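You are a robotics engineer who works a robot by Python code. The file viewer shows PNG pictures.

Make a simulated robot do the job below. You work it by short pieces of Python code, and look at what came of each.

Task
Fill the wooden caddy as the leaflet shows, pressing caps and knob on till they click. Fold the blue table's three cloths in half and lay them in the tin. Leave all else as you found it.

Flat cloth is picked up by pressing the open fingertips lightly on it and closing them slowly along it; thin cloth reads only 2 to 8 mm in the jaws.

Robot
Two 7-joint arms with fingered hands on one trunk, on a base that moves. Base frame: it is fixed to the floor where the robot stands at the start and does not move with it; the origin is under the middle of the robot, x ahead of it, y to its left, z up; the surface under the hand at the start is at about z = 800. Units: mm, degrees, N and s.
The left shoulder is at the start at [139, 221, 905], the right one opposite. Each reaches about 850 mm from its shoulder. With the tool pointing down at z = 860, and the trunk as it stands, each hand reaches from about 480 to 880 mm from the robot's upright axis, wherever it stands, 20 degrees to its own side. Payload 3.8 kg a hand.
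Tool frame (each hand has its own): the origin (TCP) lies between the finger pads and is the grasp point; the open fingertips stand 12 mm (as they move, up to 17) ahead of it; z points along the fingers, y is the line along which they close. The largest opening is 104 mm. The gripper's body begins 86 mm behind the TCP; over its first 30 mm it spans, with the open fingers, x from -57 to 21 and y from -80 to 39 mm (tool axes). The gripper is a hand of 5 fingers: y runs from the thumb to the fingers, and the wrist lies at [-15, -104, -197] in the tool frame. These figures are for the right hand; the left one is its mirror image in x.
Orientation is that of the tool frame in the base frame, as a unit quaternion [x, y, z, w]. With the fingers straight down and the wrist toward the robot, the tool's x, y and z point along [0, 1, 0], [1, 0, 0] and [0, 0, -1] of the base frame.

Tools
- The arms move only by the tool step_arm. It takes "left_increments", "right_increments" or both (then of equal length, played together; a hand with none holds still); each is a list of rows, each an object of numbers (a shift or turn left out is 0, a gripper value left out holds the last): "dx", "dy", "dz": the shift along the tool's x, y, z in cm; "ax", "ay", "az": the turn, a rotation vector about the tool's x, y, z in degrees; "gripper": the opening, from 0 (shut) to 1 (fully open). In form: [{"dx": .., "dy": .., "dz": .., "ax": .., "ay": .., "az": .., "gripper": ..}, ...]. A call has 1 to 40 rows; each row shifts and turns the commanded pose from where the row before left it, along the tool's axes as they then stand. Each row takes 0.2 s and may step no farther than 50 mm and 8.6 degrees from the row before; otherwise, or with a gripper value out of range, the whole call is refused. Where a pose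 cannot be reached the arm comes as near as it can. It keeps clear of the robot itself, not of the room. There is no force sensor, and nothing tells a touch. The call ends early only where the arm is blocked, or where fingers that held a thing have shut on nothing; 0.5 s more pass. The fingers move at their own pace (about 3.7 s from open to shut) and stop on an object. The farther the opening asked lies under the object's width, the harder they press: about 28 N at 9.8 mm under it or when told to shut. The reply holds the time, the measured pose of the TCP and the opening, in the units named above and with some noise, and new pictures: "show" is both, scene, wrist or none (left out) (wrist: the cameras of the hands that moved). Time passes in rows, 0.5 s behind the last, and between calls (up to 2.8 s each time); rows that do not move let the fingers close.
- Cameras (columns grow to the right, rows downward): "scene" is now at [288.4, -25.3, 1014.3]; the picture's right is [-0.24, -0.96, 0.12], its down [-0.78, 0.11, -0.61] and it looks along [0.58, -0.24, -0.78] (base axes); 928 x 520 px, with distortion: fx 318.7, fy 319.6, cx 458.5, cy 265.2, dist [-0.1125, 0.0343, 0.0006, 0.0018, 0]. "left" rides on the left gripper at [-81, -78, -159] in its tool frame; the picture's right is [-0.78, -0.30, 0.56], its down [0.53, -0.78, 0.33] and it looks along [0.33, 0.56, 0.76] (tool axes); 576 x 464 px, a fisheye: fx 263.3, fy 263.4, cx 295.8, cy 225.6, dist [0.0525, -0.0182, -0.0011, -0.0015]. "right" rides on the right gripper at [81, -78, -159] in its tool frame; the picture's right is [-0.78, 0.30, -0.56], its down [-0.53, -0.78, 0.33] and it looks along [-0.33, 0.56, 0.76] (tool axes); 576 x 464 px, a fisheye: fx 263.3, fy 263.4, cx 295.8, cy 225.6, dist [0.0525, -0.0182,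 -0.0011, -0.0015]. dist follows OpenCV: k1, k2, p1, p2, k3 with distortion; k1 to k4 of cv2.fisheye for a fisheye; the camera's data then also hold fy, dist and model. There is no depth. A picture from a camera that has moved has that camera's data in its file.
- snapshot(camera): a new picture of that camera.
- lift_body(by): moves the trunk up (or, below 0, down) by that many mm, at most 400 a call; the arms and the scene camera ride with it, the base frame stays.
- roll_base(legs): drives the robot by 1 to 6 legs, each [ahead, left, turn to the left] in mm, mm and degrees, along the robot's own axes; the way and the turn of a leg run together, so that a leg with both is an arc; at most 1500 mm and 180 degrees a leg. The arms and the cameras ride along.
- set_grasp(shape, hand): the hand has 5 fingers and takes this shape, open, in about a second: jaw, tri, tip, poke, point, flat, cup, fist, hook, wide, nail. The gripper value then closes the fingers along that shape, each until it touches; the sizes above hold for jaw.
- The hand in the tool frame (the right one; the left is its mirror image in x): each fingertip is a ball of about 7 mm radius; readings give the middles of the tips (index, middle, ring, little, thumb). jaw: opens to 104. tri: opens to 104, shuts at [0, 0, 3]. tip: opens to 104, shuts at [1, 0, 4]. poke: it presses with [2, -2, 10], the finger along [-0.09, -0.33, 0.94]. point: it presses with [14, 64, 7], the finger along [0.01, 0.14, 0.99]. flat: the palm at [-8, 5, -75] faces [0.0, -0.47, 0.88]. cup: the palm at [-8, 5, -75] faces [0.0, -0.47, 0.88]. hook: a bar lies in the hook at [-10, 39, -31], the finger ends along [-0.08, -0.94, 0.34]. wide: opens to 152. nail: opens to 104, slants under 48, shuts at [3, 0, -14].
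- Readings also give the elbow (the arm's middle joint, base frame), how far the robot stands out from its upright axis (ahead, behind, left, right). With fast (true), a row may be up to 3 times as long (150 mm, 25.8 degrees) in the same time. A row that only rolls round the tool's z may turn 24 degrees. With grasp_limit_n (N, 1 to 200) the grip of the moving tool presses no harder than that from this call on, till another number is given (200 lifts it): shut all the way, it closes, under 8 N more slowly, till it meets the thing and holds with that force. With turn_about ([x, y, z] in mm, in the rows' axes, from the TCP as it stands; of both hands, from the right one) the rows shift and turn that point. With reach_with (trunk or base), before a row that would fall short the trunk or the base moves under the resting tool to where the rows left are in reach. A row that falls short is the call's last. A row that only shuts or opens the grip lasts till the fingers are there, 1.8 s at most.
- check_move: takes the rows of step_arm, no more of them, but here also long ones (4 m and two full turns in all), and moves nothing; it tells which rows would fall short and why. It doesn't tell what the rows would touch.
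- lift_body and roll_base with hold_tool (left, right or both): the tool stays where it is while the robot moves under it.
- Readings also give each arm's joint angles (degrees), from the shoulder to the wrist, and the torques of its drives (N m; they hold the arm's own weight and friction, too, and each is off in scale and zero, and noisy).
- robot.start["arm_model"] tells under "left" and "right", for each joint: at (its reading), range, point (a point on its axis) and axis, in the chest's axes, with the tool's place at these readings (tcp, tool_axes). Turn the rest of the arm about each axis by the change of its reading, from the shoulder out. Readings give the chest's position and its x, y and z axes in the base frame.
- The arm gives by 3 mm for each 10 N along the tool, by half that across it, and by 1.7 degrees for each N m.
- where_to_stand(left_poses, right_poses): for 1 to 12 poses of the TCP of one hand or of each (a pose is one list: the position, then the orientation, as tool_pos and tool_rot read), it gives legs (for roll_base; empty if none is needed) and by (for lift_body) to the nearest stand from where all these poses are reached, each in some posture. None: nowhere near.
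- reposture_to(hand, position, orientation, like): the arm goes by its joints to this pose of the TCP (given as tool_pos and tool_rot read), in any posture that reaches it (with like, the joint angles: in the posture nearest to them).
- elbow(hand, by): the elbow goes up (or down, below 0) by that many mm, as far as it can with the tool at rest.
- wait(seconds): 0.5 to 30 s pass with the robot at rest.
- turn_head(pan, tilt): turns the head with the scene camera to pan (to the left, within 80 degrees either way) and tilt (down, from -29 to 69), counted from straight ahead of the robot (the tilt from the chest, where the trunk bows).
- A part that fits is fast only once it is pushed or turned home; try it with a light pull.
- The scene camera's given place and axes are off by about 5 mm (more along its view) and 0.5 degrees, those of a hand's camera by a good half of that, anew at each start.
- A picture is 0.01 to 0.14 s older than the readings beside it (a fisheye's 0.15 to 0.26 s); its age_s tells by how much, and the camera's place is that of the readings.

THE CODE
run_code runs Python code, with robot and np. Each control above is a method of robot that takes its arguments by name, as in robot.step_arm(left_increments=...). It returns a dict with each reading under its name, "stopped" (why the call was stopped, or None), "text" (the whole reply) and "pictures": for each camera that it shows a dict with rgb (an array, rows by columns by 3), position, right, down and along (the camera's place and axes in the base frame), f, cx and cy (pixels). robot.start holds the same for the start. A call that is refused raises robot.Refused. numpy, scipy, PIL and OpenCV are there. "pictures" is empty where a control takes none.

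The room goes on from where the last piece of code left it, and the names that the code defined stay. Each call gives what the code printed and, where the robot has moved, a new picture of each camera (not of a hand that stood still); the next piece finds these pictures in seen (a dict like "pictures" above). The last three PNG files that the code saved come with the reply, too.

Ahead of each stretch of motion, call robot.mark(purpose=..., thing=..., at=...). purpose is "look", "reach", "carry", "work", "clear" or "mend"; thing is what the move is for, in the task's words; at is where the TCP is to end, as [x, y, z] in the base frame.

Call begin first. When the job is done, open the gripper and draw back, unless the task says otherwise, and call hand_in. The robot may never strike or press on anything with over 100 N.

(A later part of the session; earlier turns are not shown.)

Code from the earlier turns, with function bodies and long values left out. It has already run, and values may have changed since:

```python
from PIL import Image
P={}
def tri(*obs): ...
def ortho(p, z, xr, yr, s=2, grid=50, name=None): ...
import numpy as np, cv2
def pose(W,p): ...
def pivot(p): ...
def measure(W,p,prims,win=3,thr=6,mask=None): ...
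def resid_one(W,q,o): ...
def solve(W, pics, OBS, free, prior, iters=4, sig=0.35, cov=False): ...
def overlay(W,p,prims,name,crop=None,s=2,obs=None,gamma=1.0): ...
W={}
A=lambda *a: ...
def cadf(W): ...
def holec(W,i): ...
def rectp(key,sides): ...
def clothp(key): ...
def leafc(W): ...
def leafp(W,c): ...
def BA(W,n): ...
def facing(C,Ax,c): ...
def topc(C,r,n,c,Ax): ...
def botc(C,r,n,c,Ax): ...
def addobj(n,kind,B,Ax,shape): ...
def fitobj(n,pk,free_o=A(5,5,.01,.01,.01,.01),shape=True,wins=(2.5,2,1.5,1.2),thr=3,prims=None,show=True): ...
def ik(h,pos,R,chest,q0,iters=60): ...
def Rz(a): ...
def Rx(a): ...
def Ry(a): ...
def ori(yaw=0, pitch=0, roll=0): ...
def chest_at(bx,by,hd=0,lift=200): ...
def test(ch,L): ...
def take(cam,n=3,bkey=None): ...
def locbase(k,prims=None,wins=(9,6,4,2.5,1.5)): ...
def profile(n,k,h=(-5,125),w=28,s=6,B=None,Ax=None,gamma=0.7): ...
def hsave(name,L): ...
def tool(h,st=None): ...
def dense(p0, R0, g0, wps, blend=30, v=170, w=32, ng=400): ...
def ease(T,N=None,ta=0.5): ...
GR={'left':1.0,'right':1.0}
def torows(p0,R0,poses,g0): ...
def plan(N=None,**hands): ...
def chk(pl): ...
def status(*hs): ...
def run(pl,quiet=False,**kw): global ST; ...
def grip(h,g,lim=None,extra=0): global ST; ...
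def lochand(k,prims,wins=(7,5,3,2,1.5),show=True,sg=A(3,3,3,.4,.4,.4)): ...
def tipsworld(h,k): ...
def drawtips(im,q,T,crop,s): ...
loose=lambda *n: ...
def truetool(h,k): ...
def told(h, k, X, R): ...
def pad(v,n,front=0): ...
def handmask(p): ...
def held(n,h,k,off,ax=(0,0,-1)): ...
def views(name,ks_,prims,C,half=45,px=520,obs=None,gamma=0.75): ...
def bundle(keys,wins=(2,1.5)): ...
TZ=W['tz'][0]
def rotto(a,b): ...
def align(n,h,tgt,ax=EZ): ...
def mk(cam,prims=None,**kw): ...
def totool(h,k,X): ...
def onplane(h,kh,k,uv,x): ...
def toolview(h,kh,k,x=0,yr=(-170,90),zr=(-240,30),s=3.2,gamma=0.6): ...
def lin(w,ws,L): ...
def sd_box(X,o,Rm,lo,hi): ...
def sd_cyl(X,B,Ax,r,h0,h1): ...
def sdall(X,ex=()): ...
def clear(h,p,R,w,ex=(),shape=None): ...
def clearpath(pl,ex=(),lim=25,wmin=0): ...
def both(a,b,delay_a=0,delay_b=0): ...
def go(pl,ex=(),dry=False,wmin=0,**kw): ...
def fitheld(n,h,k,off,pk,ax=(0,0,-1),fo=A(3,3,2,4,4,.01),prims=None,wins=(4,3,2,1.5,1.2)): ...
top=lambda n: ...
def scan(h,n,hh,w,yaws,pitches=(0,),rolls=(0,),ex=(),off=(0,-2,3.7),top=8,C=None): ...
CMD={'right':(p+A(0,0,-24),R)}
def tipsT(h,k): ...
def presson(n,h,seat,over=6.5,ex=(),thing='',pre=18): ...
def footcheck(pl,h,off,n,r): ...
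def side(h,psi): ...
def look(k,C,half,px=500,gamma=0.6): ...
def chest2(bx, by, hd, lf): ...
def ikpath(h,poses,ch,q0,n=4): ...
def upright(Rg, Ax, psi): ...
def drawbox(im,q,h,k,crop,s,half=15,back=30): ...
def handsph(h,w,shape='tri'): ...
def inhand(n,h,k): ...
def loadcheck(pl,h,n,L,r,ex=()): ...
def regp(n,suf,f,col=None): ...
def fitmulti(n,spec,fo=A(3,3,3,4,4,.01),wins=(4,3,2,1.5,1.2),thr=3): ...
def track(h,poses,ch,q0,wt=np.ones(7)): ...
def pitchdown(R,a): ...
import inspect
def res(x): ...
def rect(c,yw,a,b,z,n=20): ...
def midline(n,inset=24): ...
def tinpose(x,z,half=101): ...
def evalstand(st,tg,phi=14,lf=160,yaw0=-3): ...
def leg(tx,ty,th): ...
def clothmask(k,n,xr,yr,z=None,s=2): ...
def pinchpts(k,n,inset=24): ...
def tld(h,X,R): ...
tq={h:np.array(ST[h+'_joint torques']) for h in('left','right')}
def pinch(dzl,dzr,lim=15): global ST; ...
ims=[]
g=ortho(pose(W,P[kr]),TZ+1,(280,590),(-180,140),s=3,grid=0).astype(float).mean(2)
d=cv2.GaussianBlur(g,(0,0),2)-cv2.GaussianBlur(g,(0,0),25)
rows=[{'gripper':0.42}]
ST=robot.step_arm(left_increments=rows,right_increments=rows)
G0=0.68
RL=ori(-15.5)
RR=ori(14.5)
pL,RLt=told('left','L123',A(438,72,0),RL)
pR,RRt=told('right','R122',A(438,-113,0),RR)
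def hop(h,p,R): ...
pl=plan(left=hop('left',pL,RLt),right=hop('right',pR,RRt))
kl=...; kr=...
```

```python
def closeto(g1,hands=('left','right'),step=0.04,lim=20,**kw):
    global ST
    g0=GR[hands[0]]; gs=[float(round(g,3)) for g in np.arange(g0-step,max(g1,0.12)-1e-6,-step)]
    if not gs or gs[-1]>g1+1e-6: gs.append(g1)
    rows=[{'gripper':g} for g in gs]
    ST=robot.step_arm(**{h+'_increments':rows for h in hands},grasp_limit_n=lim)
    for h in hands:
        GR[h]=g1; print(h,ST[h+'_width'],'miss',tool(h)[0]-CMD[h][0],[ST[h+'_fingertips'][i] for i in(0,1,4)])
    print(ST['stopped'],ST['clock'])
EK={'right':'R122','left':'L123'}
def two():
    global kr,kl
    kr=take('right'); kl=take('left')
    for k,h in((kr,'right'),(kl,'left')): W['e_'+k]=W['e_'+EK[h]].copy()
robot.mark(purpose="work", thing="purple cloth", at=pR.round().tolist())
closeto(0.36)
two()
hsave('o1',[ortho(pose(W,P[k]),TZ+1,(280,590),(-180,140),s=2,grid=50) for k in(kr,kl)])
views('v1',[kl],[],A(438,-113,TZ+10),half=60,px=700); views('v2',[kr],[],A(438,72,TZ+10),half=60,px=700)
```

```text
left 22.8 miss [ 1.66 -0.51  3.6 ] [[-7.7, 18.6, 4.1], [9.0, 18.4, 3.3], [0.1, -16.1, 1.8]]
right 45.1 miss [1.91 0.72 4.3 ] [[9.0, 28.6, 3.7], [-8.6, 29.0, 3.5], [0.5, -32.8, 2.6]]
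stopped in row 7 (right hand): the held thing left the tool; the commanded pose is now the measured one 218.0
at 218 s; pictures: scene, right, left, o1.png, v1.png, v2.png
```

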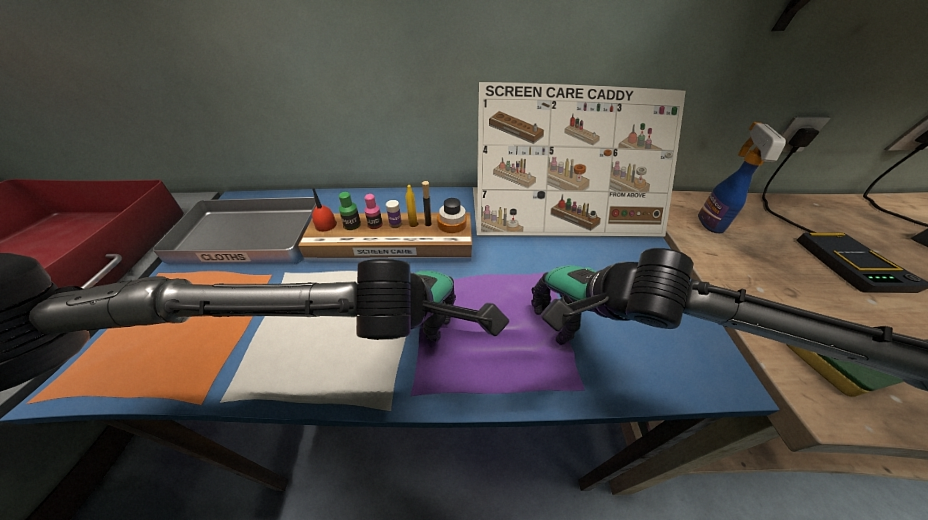

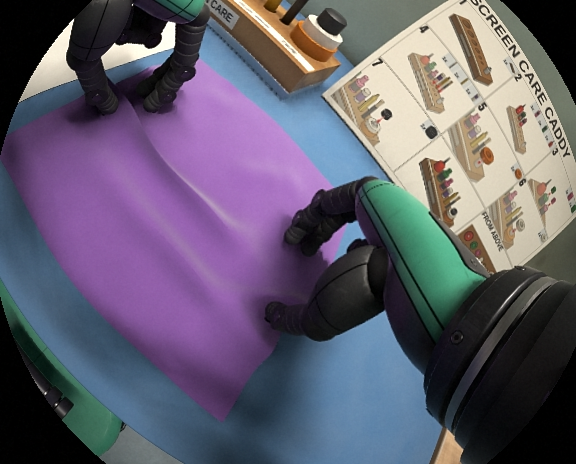

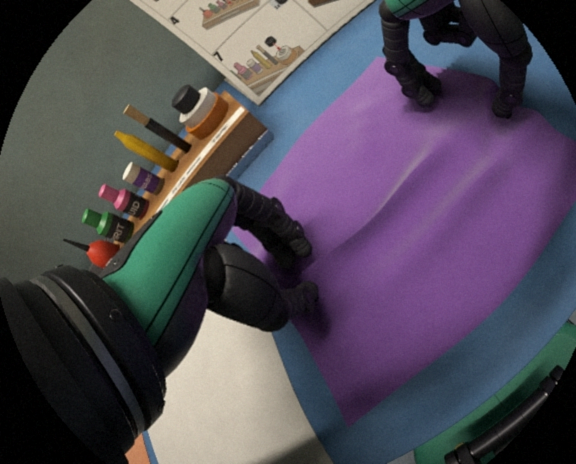

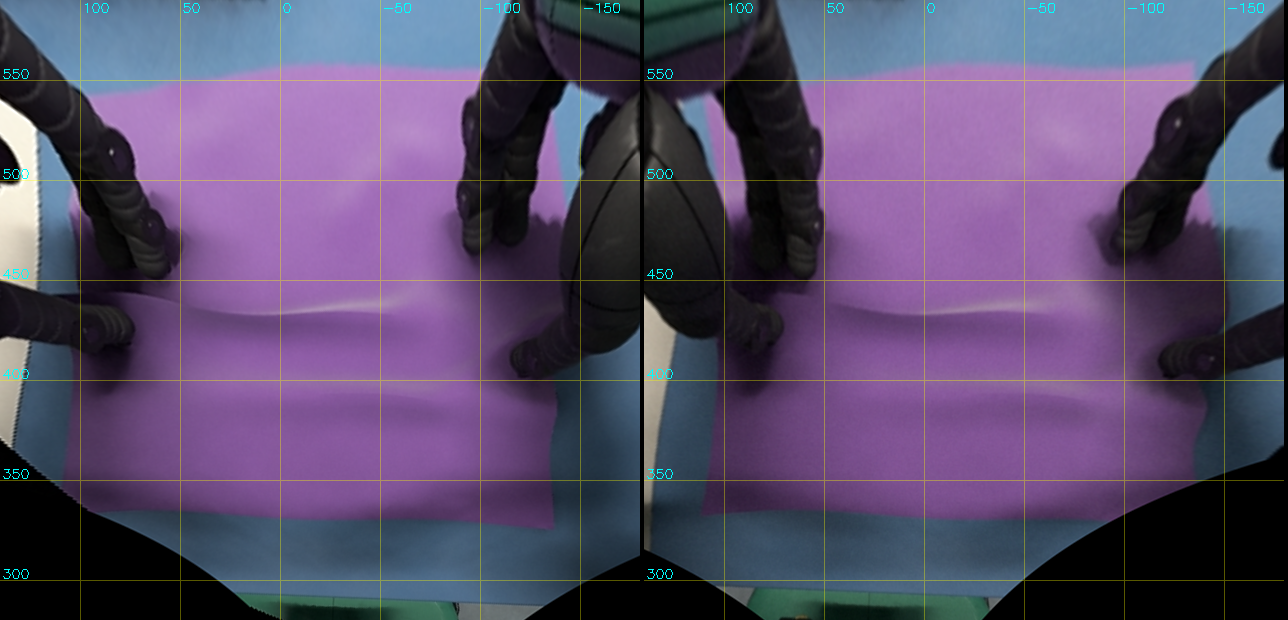

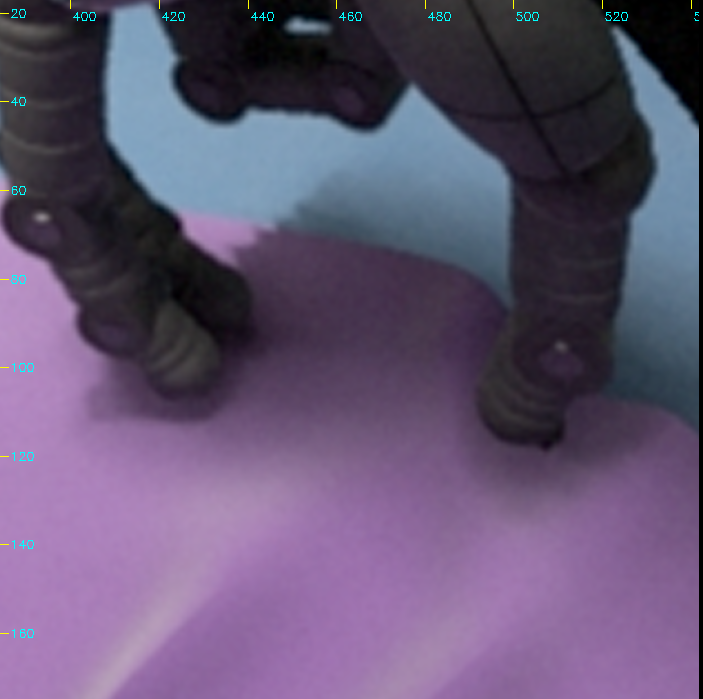

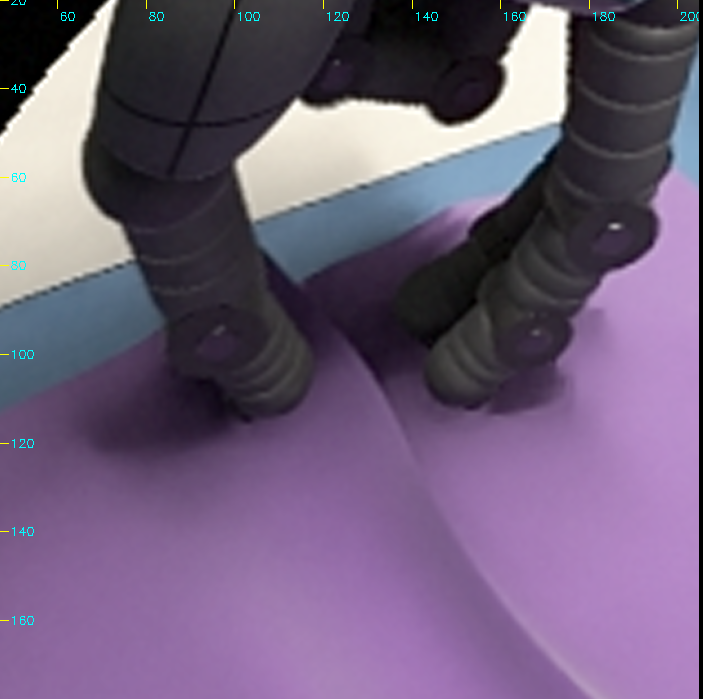

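```python
print(ST['text'][:1800])
for h in tq: print(h,np.array(ST[h+'_joint torques'])-tq[h])
r=robot.check_move(left_increments=[{'dz':0}],right_increments=[{'dz':0}]); print(r['text'])
```

```text
clock: 218.0
left_tool_pos: [441.2, 73.1, 811.0]
left_tool_rot: [0.796, 0.605, 0.006, 0.004]
left_width: 22.8
left_shape: tri
left_fingertips: [[-7.7, 18.6, 4.1], [9.0, 18.4, 3.3], [25.0, -6.4, -61.7], [36.5, -7.3, -67.4], [0.1, -16.1, 1.8]]
left_joint angles: [84.7, 40.2, -92.7, 124.8, 35.3, -76.7, 78.1]
left_joint torques: [9.39, 0.53, 5.25, 1.32, -0.3, 0.19, -0.02]
left_elbow: [301.9, 441.1, 1037.0]
right_tool_pos: [435.0, -112.2, 811.1]
right_tool_rot: [0.612, 0.791, 0.003, 0.0]
right_width: 45.1
right_shape: tri
right_fingertips: [[9.0, 28.6, 3.7], [-8.6, 29.0, 3.5], [-25.1, -7.9, -55.3], [-36.9, -8.6, -62.0], [0.5, -32.8, 2.6]]
right_joint angles: [68.6, 68.3, -75.4, 131.6, 41.7, -61.2, 54.1]
right_joint torques: [6.75, 3.05, 4.02, 1.52, 0.07, 0.06, -0.02]
right_elbow: [149.2, -422.1, 1040.2]
left joints allow a turn about the tool's z of: [230.0, -100.0]
right joints allow a turn about the tool's z of: [120.0, -220.0]
trunk travel left (down, up): [-188.0, 268.0]
robot x, y, heading: [-8.8, 67.5, -2.6]
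stands out: [520.0, 340.0, 440.0, 550.0]
chest position: [13.9, 66.4, 1113.2]
chest axes: [[0.9811, -0.044, -0.1884], [0.0448, 0.999, -0.0001], [0.1882, -0.0083, 0.9821]]
head pan, tilt: [0.0, 34.9]
stopped in row 7 (right hand): the held thing left the tool; the commanded pose is now the measured one
left [-0.44 -0.35 -0.82  0.25  0.54 -0.11 -0.08]
right [-0.62  0.39 -0.9   0.49  0.38 -0.27 -0.09]
every row is in reach
left fingertips at the last pose, as now bent (base frame): [[456.0, 60.0, 806.0], [461.0, 77.0, 807.0], [441.0, 98.0, 871.0], [443.0, 110.0, 876.0], [426.0, 77.0, 808.0]]
right fingertips at the last pose, as now bent (base frame): [[459.0, -97.0, 806.0], [464.0, -114.0, 806.0], [434.0, -139.0, 864.0], [436.0, -151.0, 871.0], [404.0, -121.0, 805.0]]
at 218 s; pictures: scene
```

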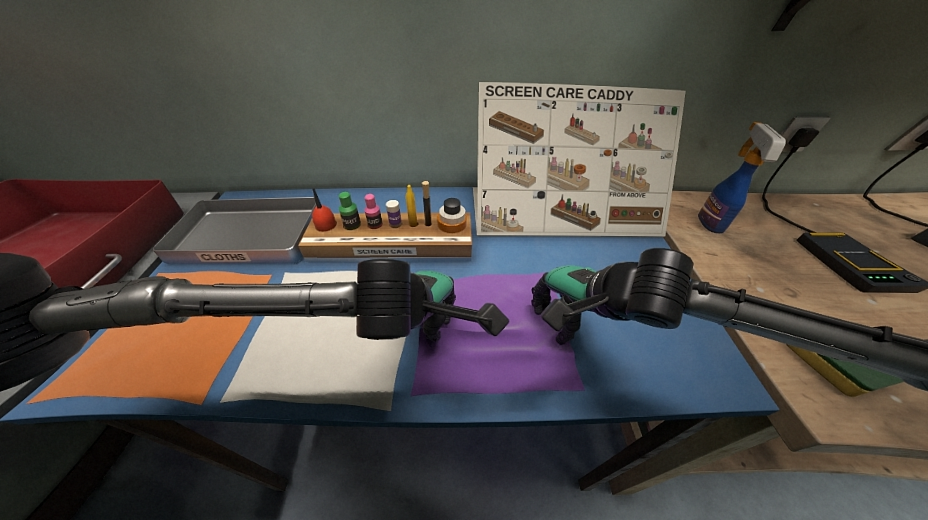

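```python
for h in('left','right'): CMD[h]=tool(h)
def shut(dzl,dzr,lim=20,extra=2):
    global ST
    rl=[{'dz':dzl/10},{'gripper':0.0}]+[{'dz':0}]*extra
    rr=[{'dz':dzr/10},{'gripper':0.0}]+[{'dz':0}]*extra
    ST=robot.step_arm(left_increments=rl,right_increments=rr,grasp_limit_n=lim)
    for h,d in(('left',dzl),('right',dzr)):
        GR[h]=0.0; CMD[h]=(CMD[h][0]+CMD[h][1][:,2]*d,CMD[h][1]); print(h,ST[h+'_width'],'miss',tool(h)[0]-CMD[h][0],[ST[h+'_fingertips'][i] for i in(0,1,4)])
        if ST['stopped']: CMD[h]=tool(h)
    print(ST['stopped'],ST['clock'])
robot.mark(purpose="work", thing="purple cloth", at=tool('right')[0].round().tolist())
shut(1.6,2.2)
two()
hsave('o1',[ortho(pose(W,P[k]),TZ+1,(280,590),(-180,140),s=2,grid=50) for k in(kr,kl)])
views('v1',[kl],[],A(438,-113,TZ+10),half=60,px=700); views('v2',[kr],[],A(438,72,TZ+10),half=60,px=700)
```

```text
left 0.0 miss [ 0.58 -0.3   3.1 ] [[-9.7, 3.3, 4.3], [9.1, 2.8, 5.9], [0.5, -3.6, 4.2]]
right 15.4 miss [1.09 0.19 2.3 ] [[9.3, 8.8, 4.3], [-9.7, 1.7, 3.9], [0.1, -28.3, 3.2]]
stopped in row 2 (left hand): the held thing left the tool; the commanded pose is now the measured one 220.5
at 222 s; pictures: scene, right, left, o1.png, v1.png, v2.png
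```

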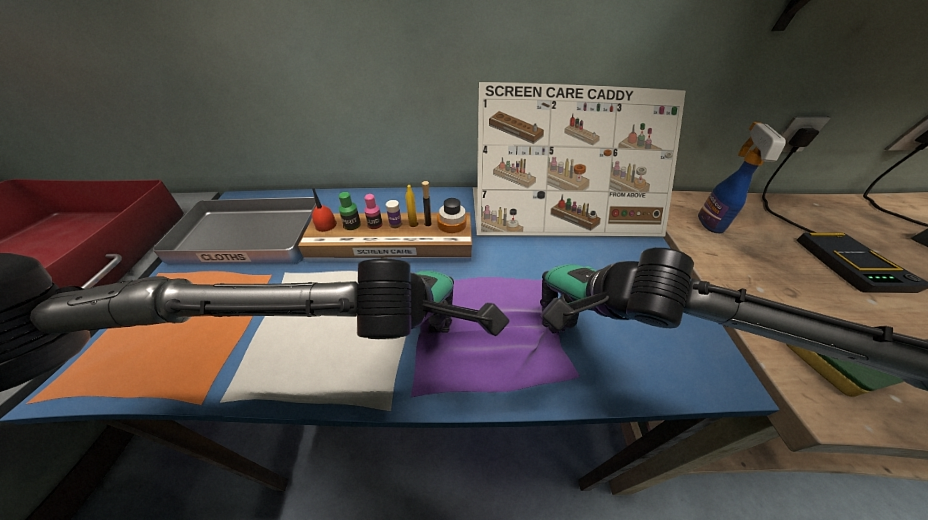

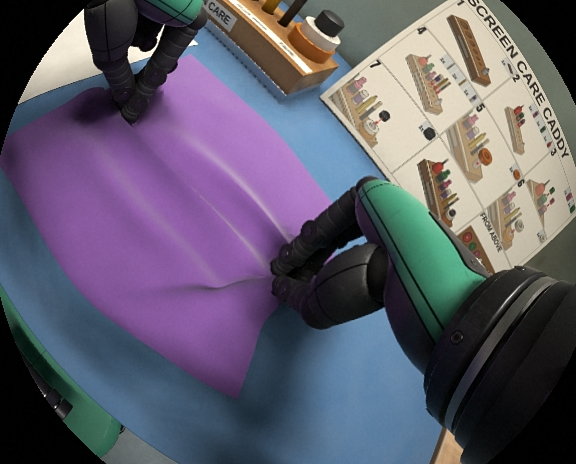

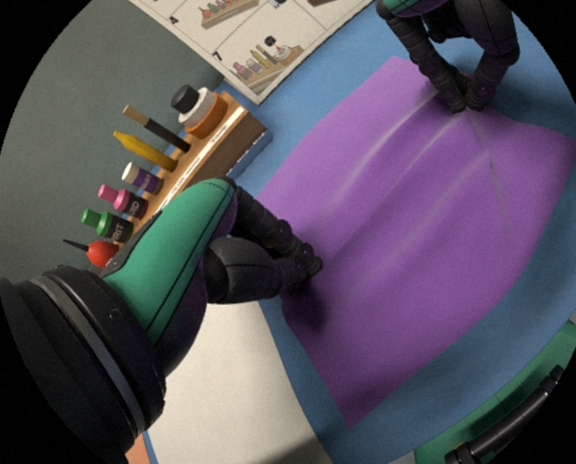

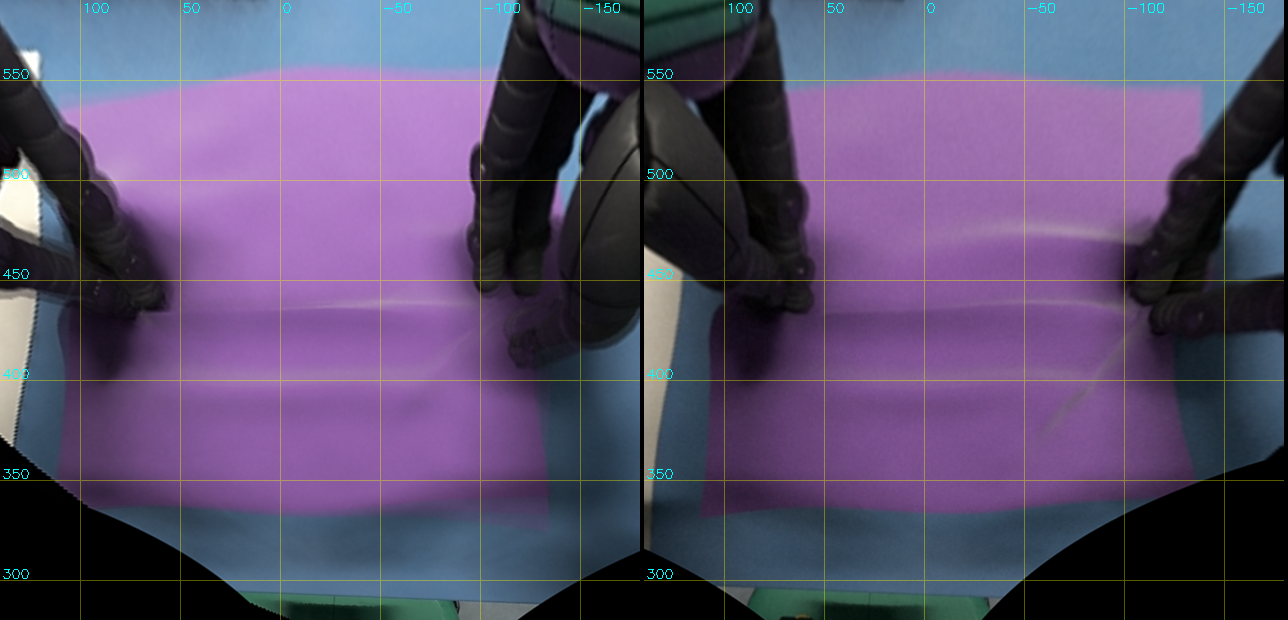

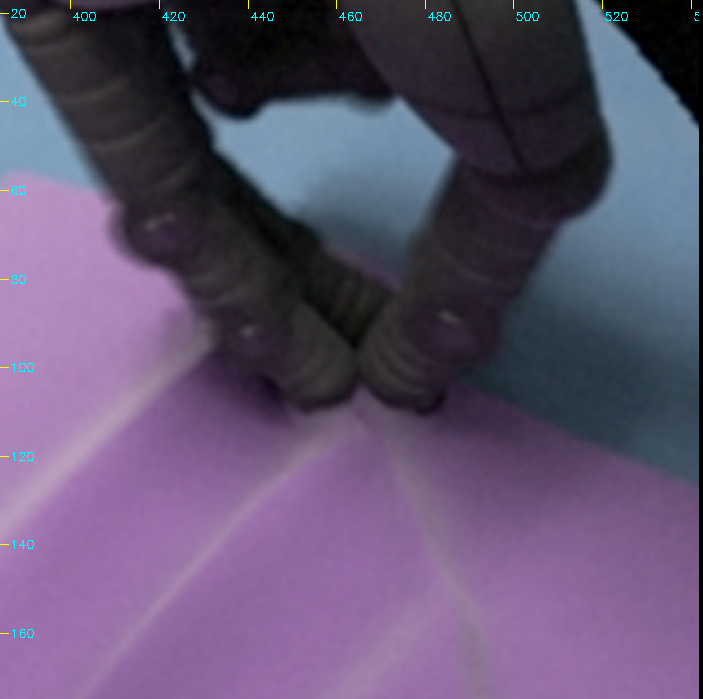

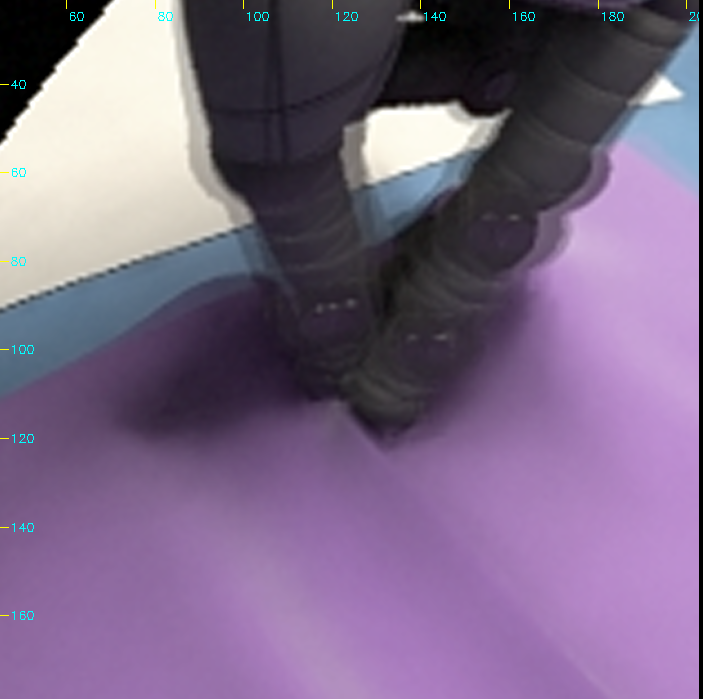

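```python
two(); ks=take('scene')
r=robot.snapshot(camera='right')
print({k:v for k,v in r.items() if k not in('pictures','text')}); print(r['text'][:600])
hsave('o1',[ortho(pose(W,P[k]),TZ+1,(280,590),(-180,140),s=2,grid=50) for k in(kr,kl)])
views('v1',[kl,kr],[],A(438,-113,TZ+10),half=50,px=700,gamma=0.6); views('v2',[kr,kl],[],A(438,72,TZ+10),half=50,px=700,gamma=0.6)
```

```text
{'stopped': None, 'taken': ''}
taken
at 222 s; pictures: o1.png, v1.png, v2.png
```

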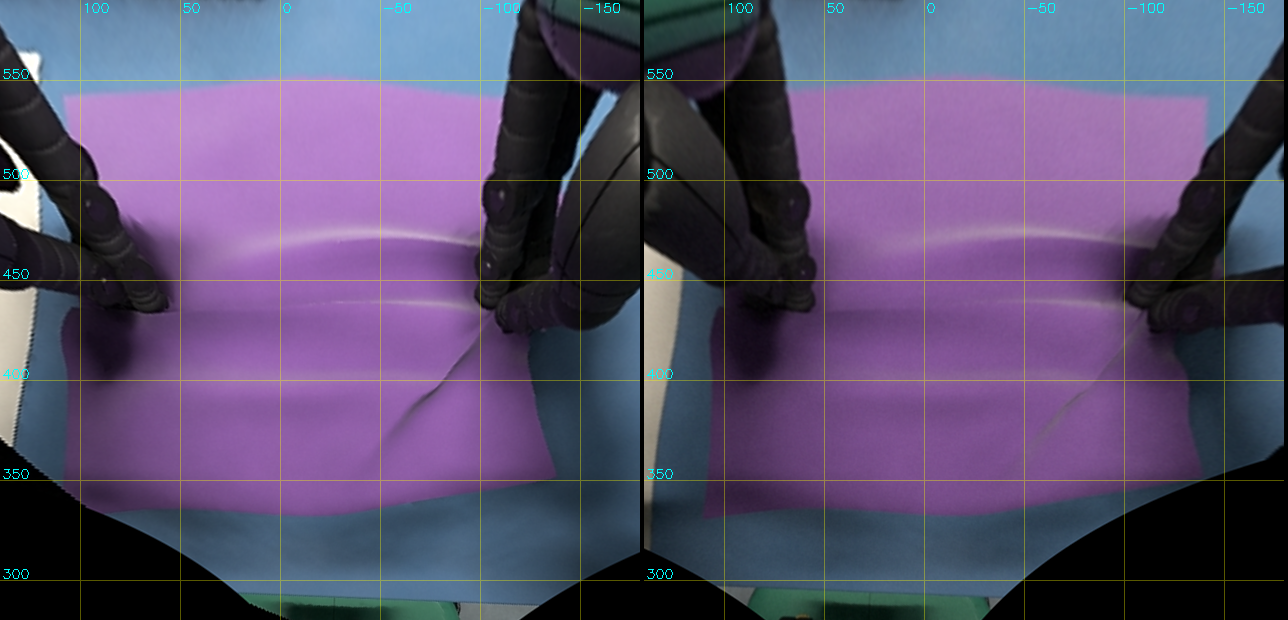

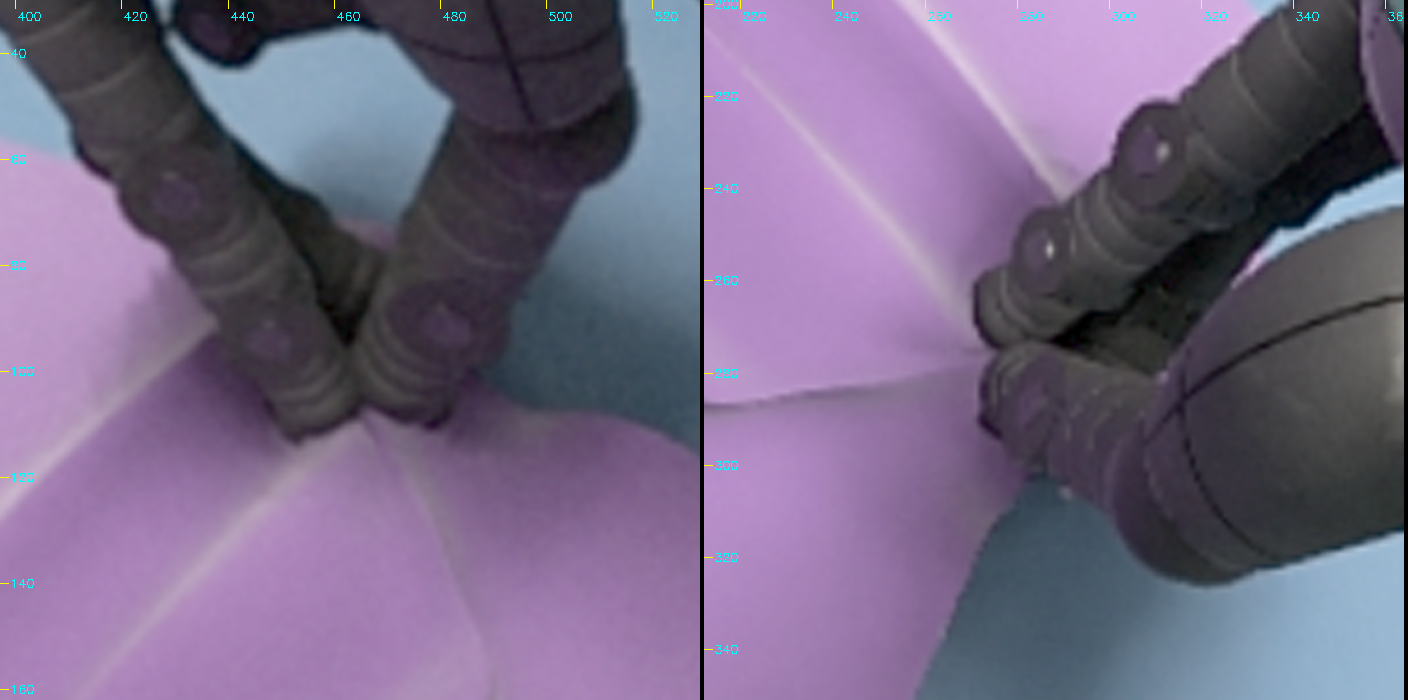

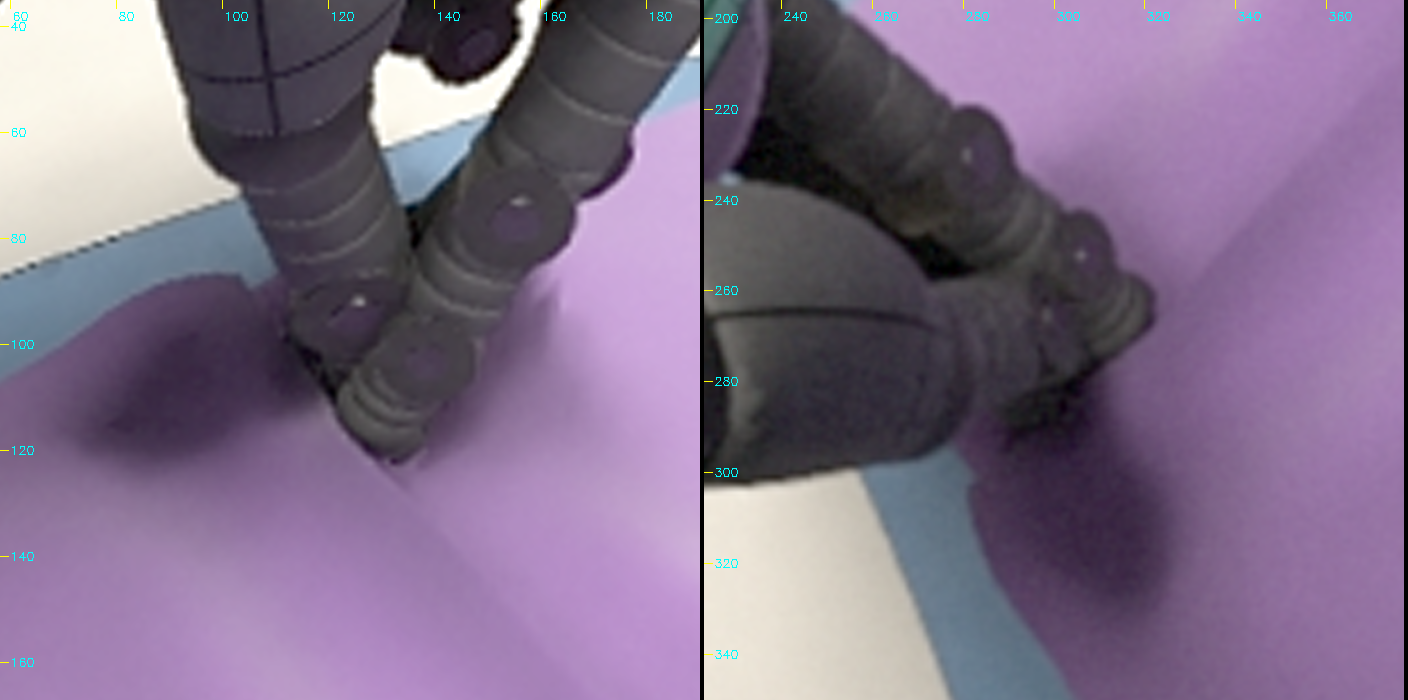

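```python
pl=plan(**{h:dict(wps=[(CMD[h][0]+A(0,0,30),CMD[h][1])],v=40,start=CMD[h]) for h in('left','right')})
robot.mark(purpose="work", thing="purple cloth", at=(CMD['right'][0]+A(0,0,30)).round().tolist())
run(pl)
for h in('left','right'): CMD[h]=pl[h][1][-1][:2]; print(h,ST[h+'_fingertips'])
two()
hsave('o1',[ortho(pose(W,P[k]),TZ+1,(280,590),(-180,140),s=2,grid=50) for k in(kr,kl)])
views('v1',[kl,kr],[],A(438,-113,TZ+25),half=60,px=700,gamma=0.6); views('v2',[kr,kl],[],A(438,72,TZ+25),half=60,px=700,gamma=0.6)
```

```text
left miss [-0.6  0.1 -2.2] [0.09 0.07 0.  ]
  right miss [ 0.6 -0.2 -0.5] [-0.  0.  0.]
  left [441.2  72.9 840.3] w 0.0 q [86.8, 40.5, -89.6, 126.3, 39.7, -79.3, 76.6] elb [303.9, 441.9, 1048.0]
  right [ 436.7 -112.2  840.7] w 0.0 q [71.1, 69.1, -72.6, 133.2, 46.5, -63.9, 52.6] elb [149.1, -424.1, 1049.0]
  t 223.9 stopped None chest [13.7, 66.3, 1113.2]
left [[-9.7, 3.3, 4.3], [9.3, 0.6, 3.4], [25.4, -7.4, -58.0], [37.1, -8.1, -64.5], [-0.8, -0.1, 1.3]]
right [[9.8, -1.2, 2.7], [-9.3, -6.2, 1.6], [-24.9, -4.1, -65.4], [-36.6, -6.2, -70.4], [2.9, -12.5, 1.9]]
at 224 s; pictures: scene, right, left, o1.png, v1.png, v2.png
```

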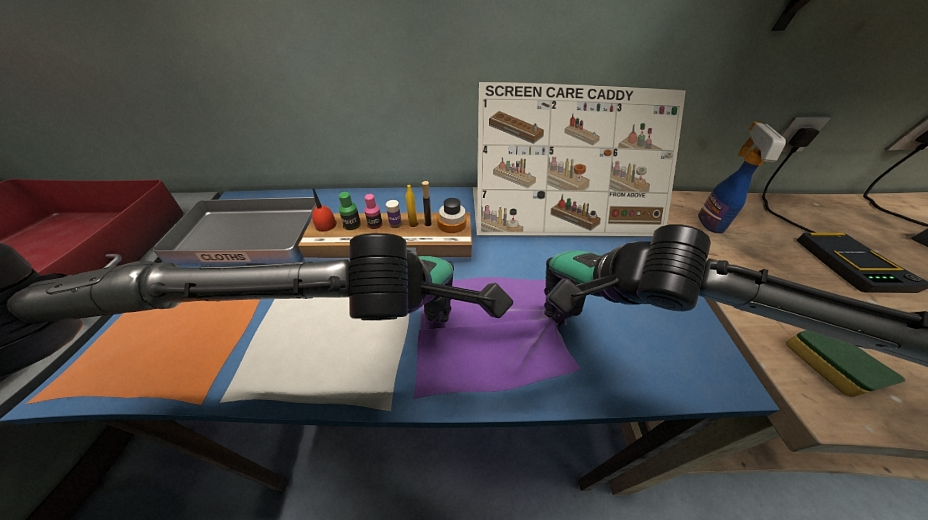

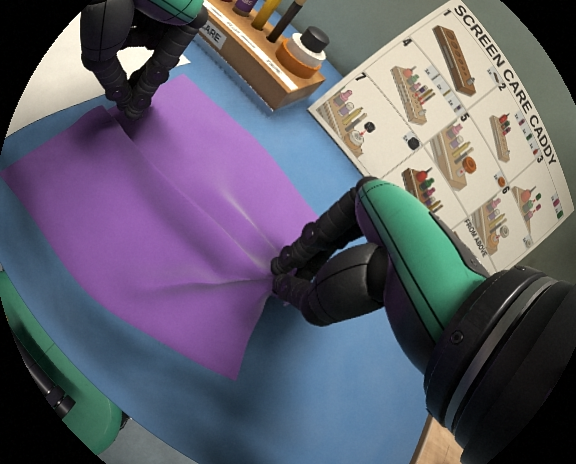

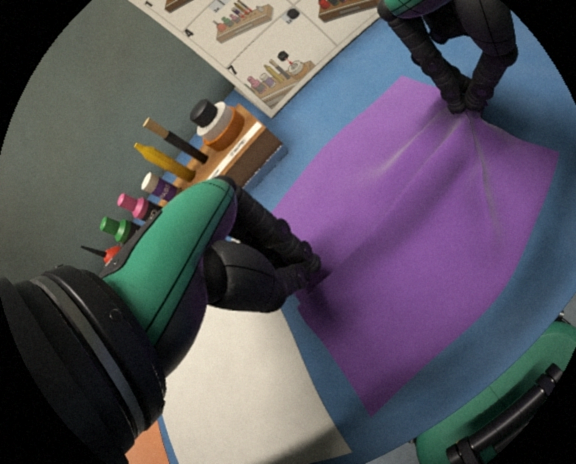

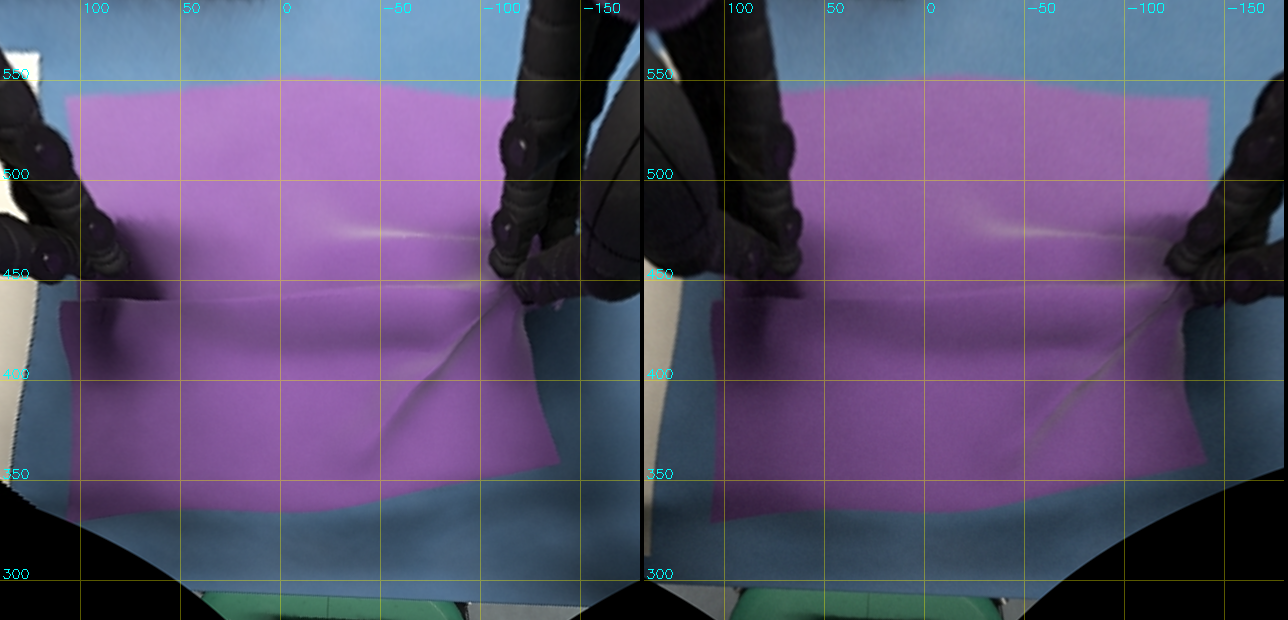

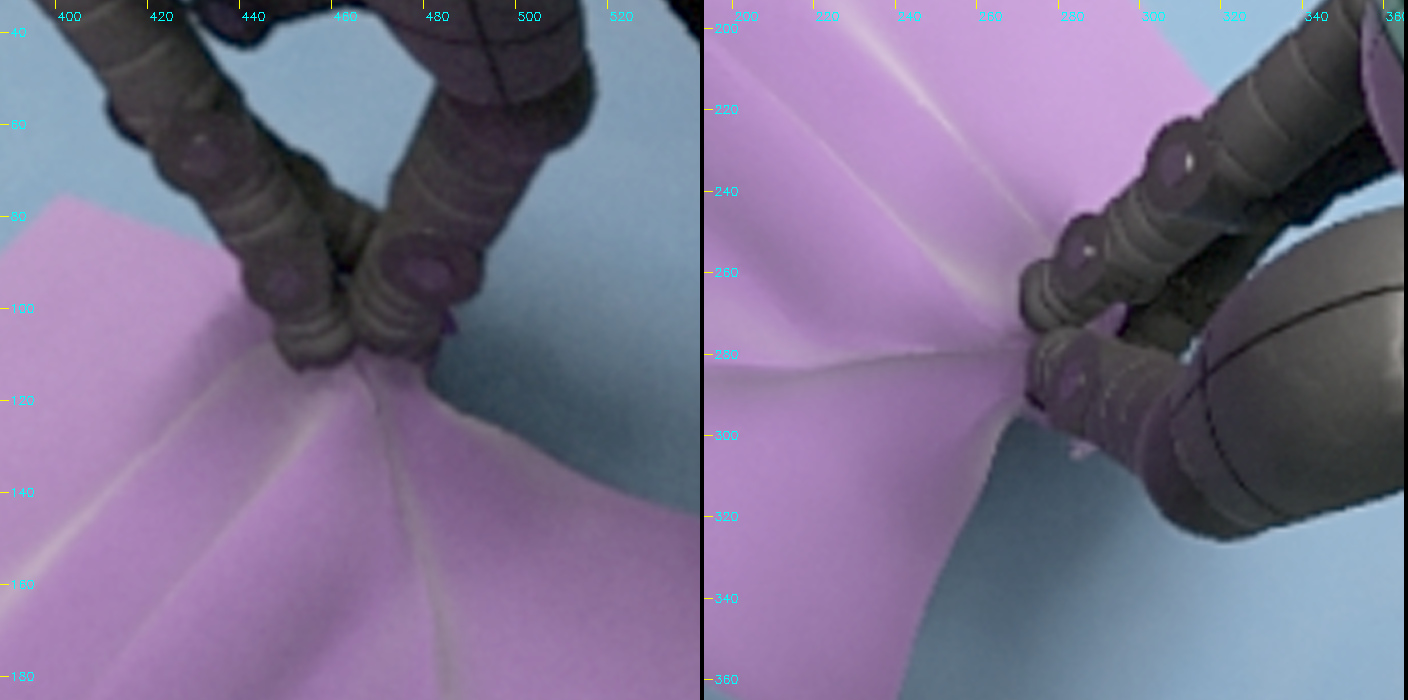

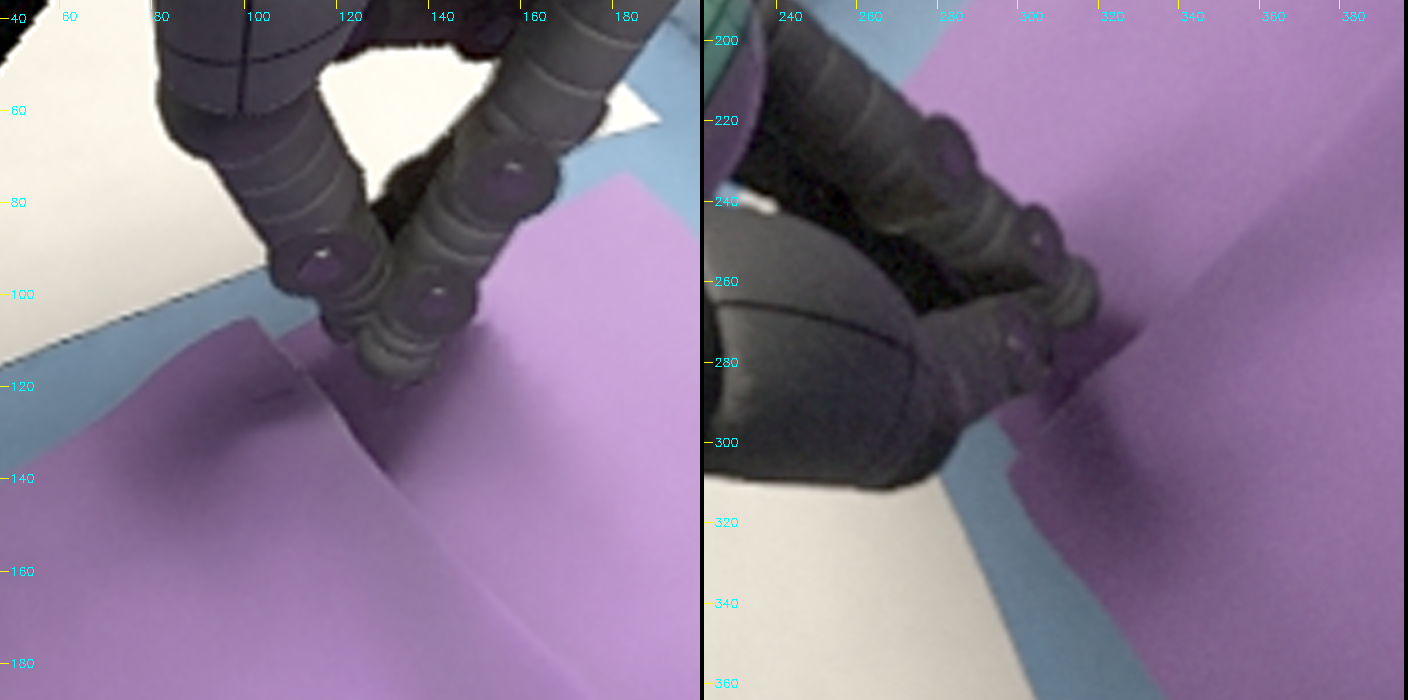

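```python
qr=pose(W,P[kr]); ql=pose(W,P[kl])
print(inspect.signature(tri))
robot.mark(purpose="mend", thing="purple cloth", at=tool('left')[0].round().tolist())
ST=robot.set_grasp(shape='tip',hand='left'); GR['left']=1.0; status(); print(ST['left_fingertips'],ST['right_fingertips'])
two()
views('v2',[kr,kl],[],A(438,72,TZ+20),half=75,px=800,gamma=0.6)
hsave('o1',[ortho(pose(W,P[k]),TZ+1,(380,500),(0,140),s=5,grid=20) for k in(kr,kl)])
```

```text
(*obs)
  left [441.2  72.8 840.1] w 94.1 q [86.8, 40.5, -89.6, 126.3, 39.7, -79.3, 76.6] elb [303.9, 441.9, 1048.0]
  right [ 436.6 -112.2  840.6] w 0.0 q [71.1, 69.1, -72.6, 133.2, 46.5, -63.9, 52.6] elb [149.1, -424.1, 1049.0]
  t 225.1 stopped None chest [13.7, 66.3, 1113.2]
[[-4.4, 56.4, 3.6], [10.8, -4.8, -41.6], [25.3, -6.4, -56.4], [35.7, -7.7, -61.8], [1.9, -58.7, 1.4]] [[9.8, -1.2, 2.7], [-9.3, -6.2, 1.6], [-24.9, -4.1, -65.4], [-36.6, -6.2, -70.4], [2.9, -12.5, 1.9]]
at 226 s; pictures: scene, left, v2.png, o1.png
```

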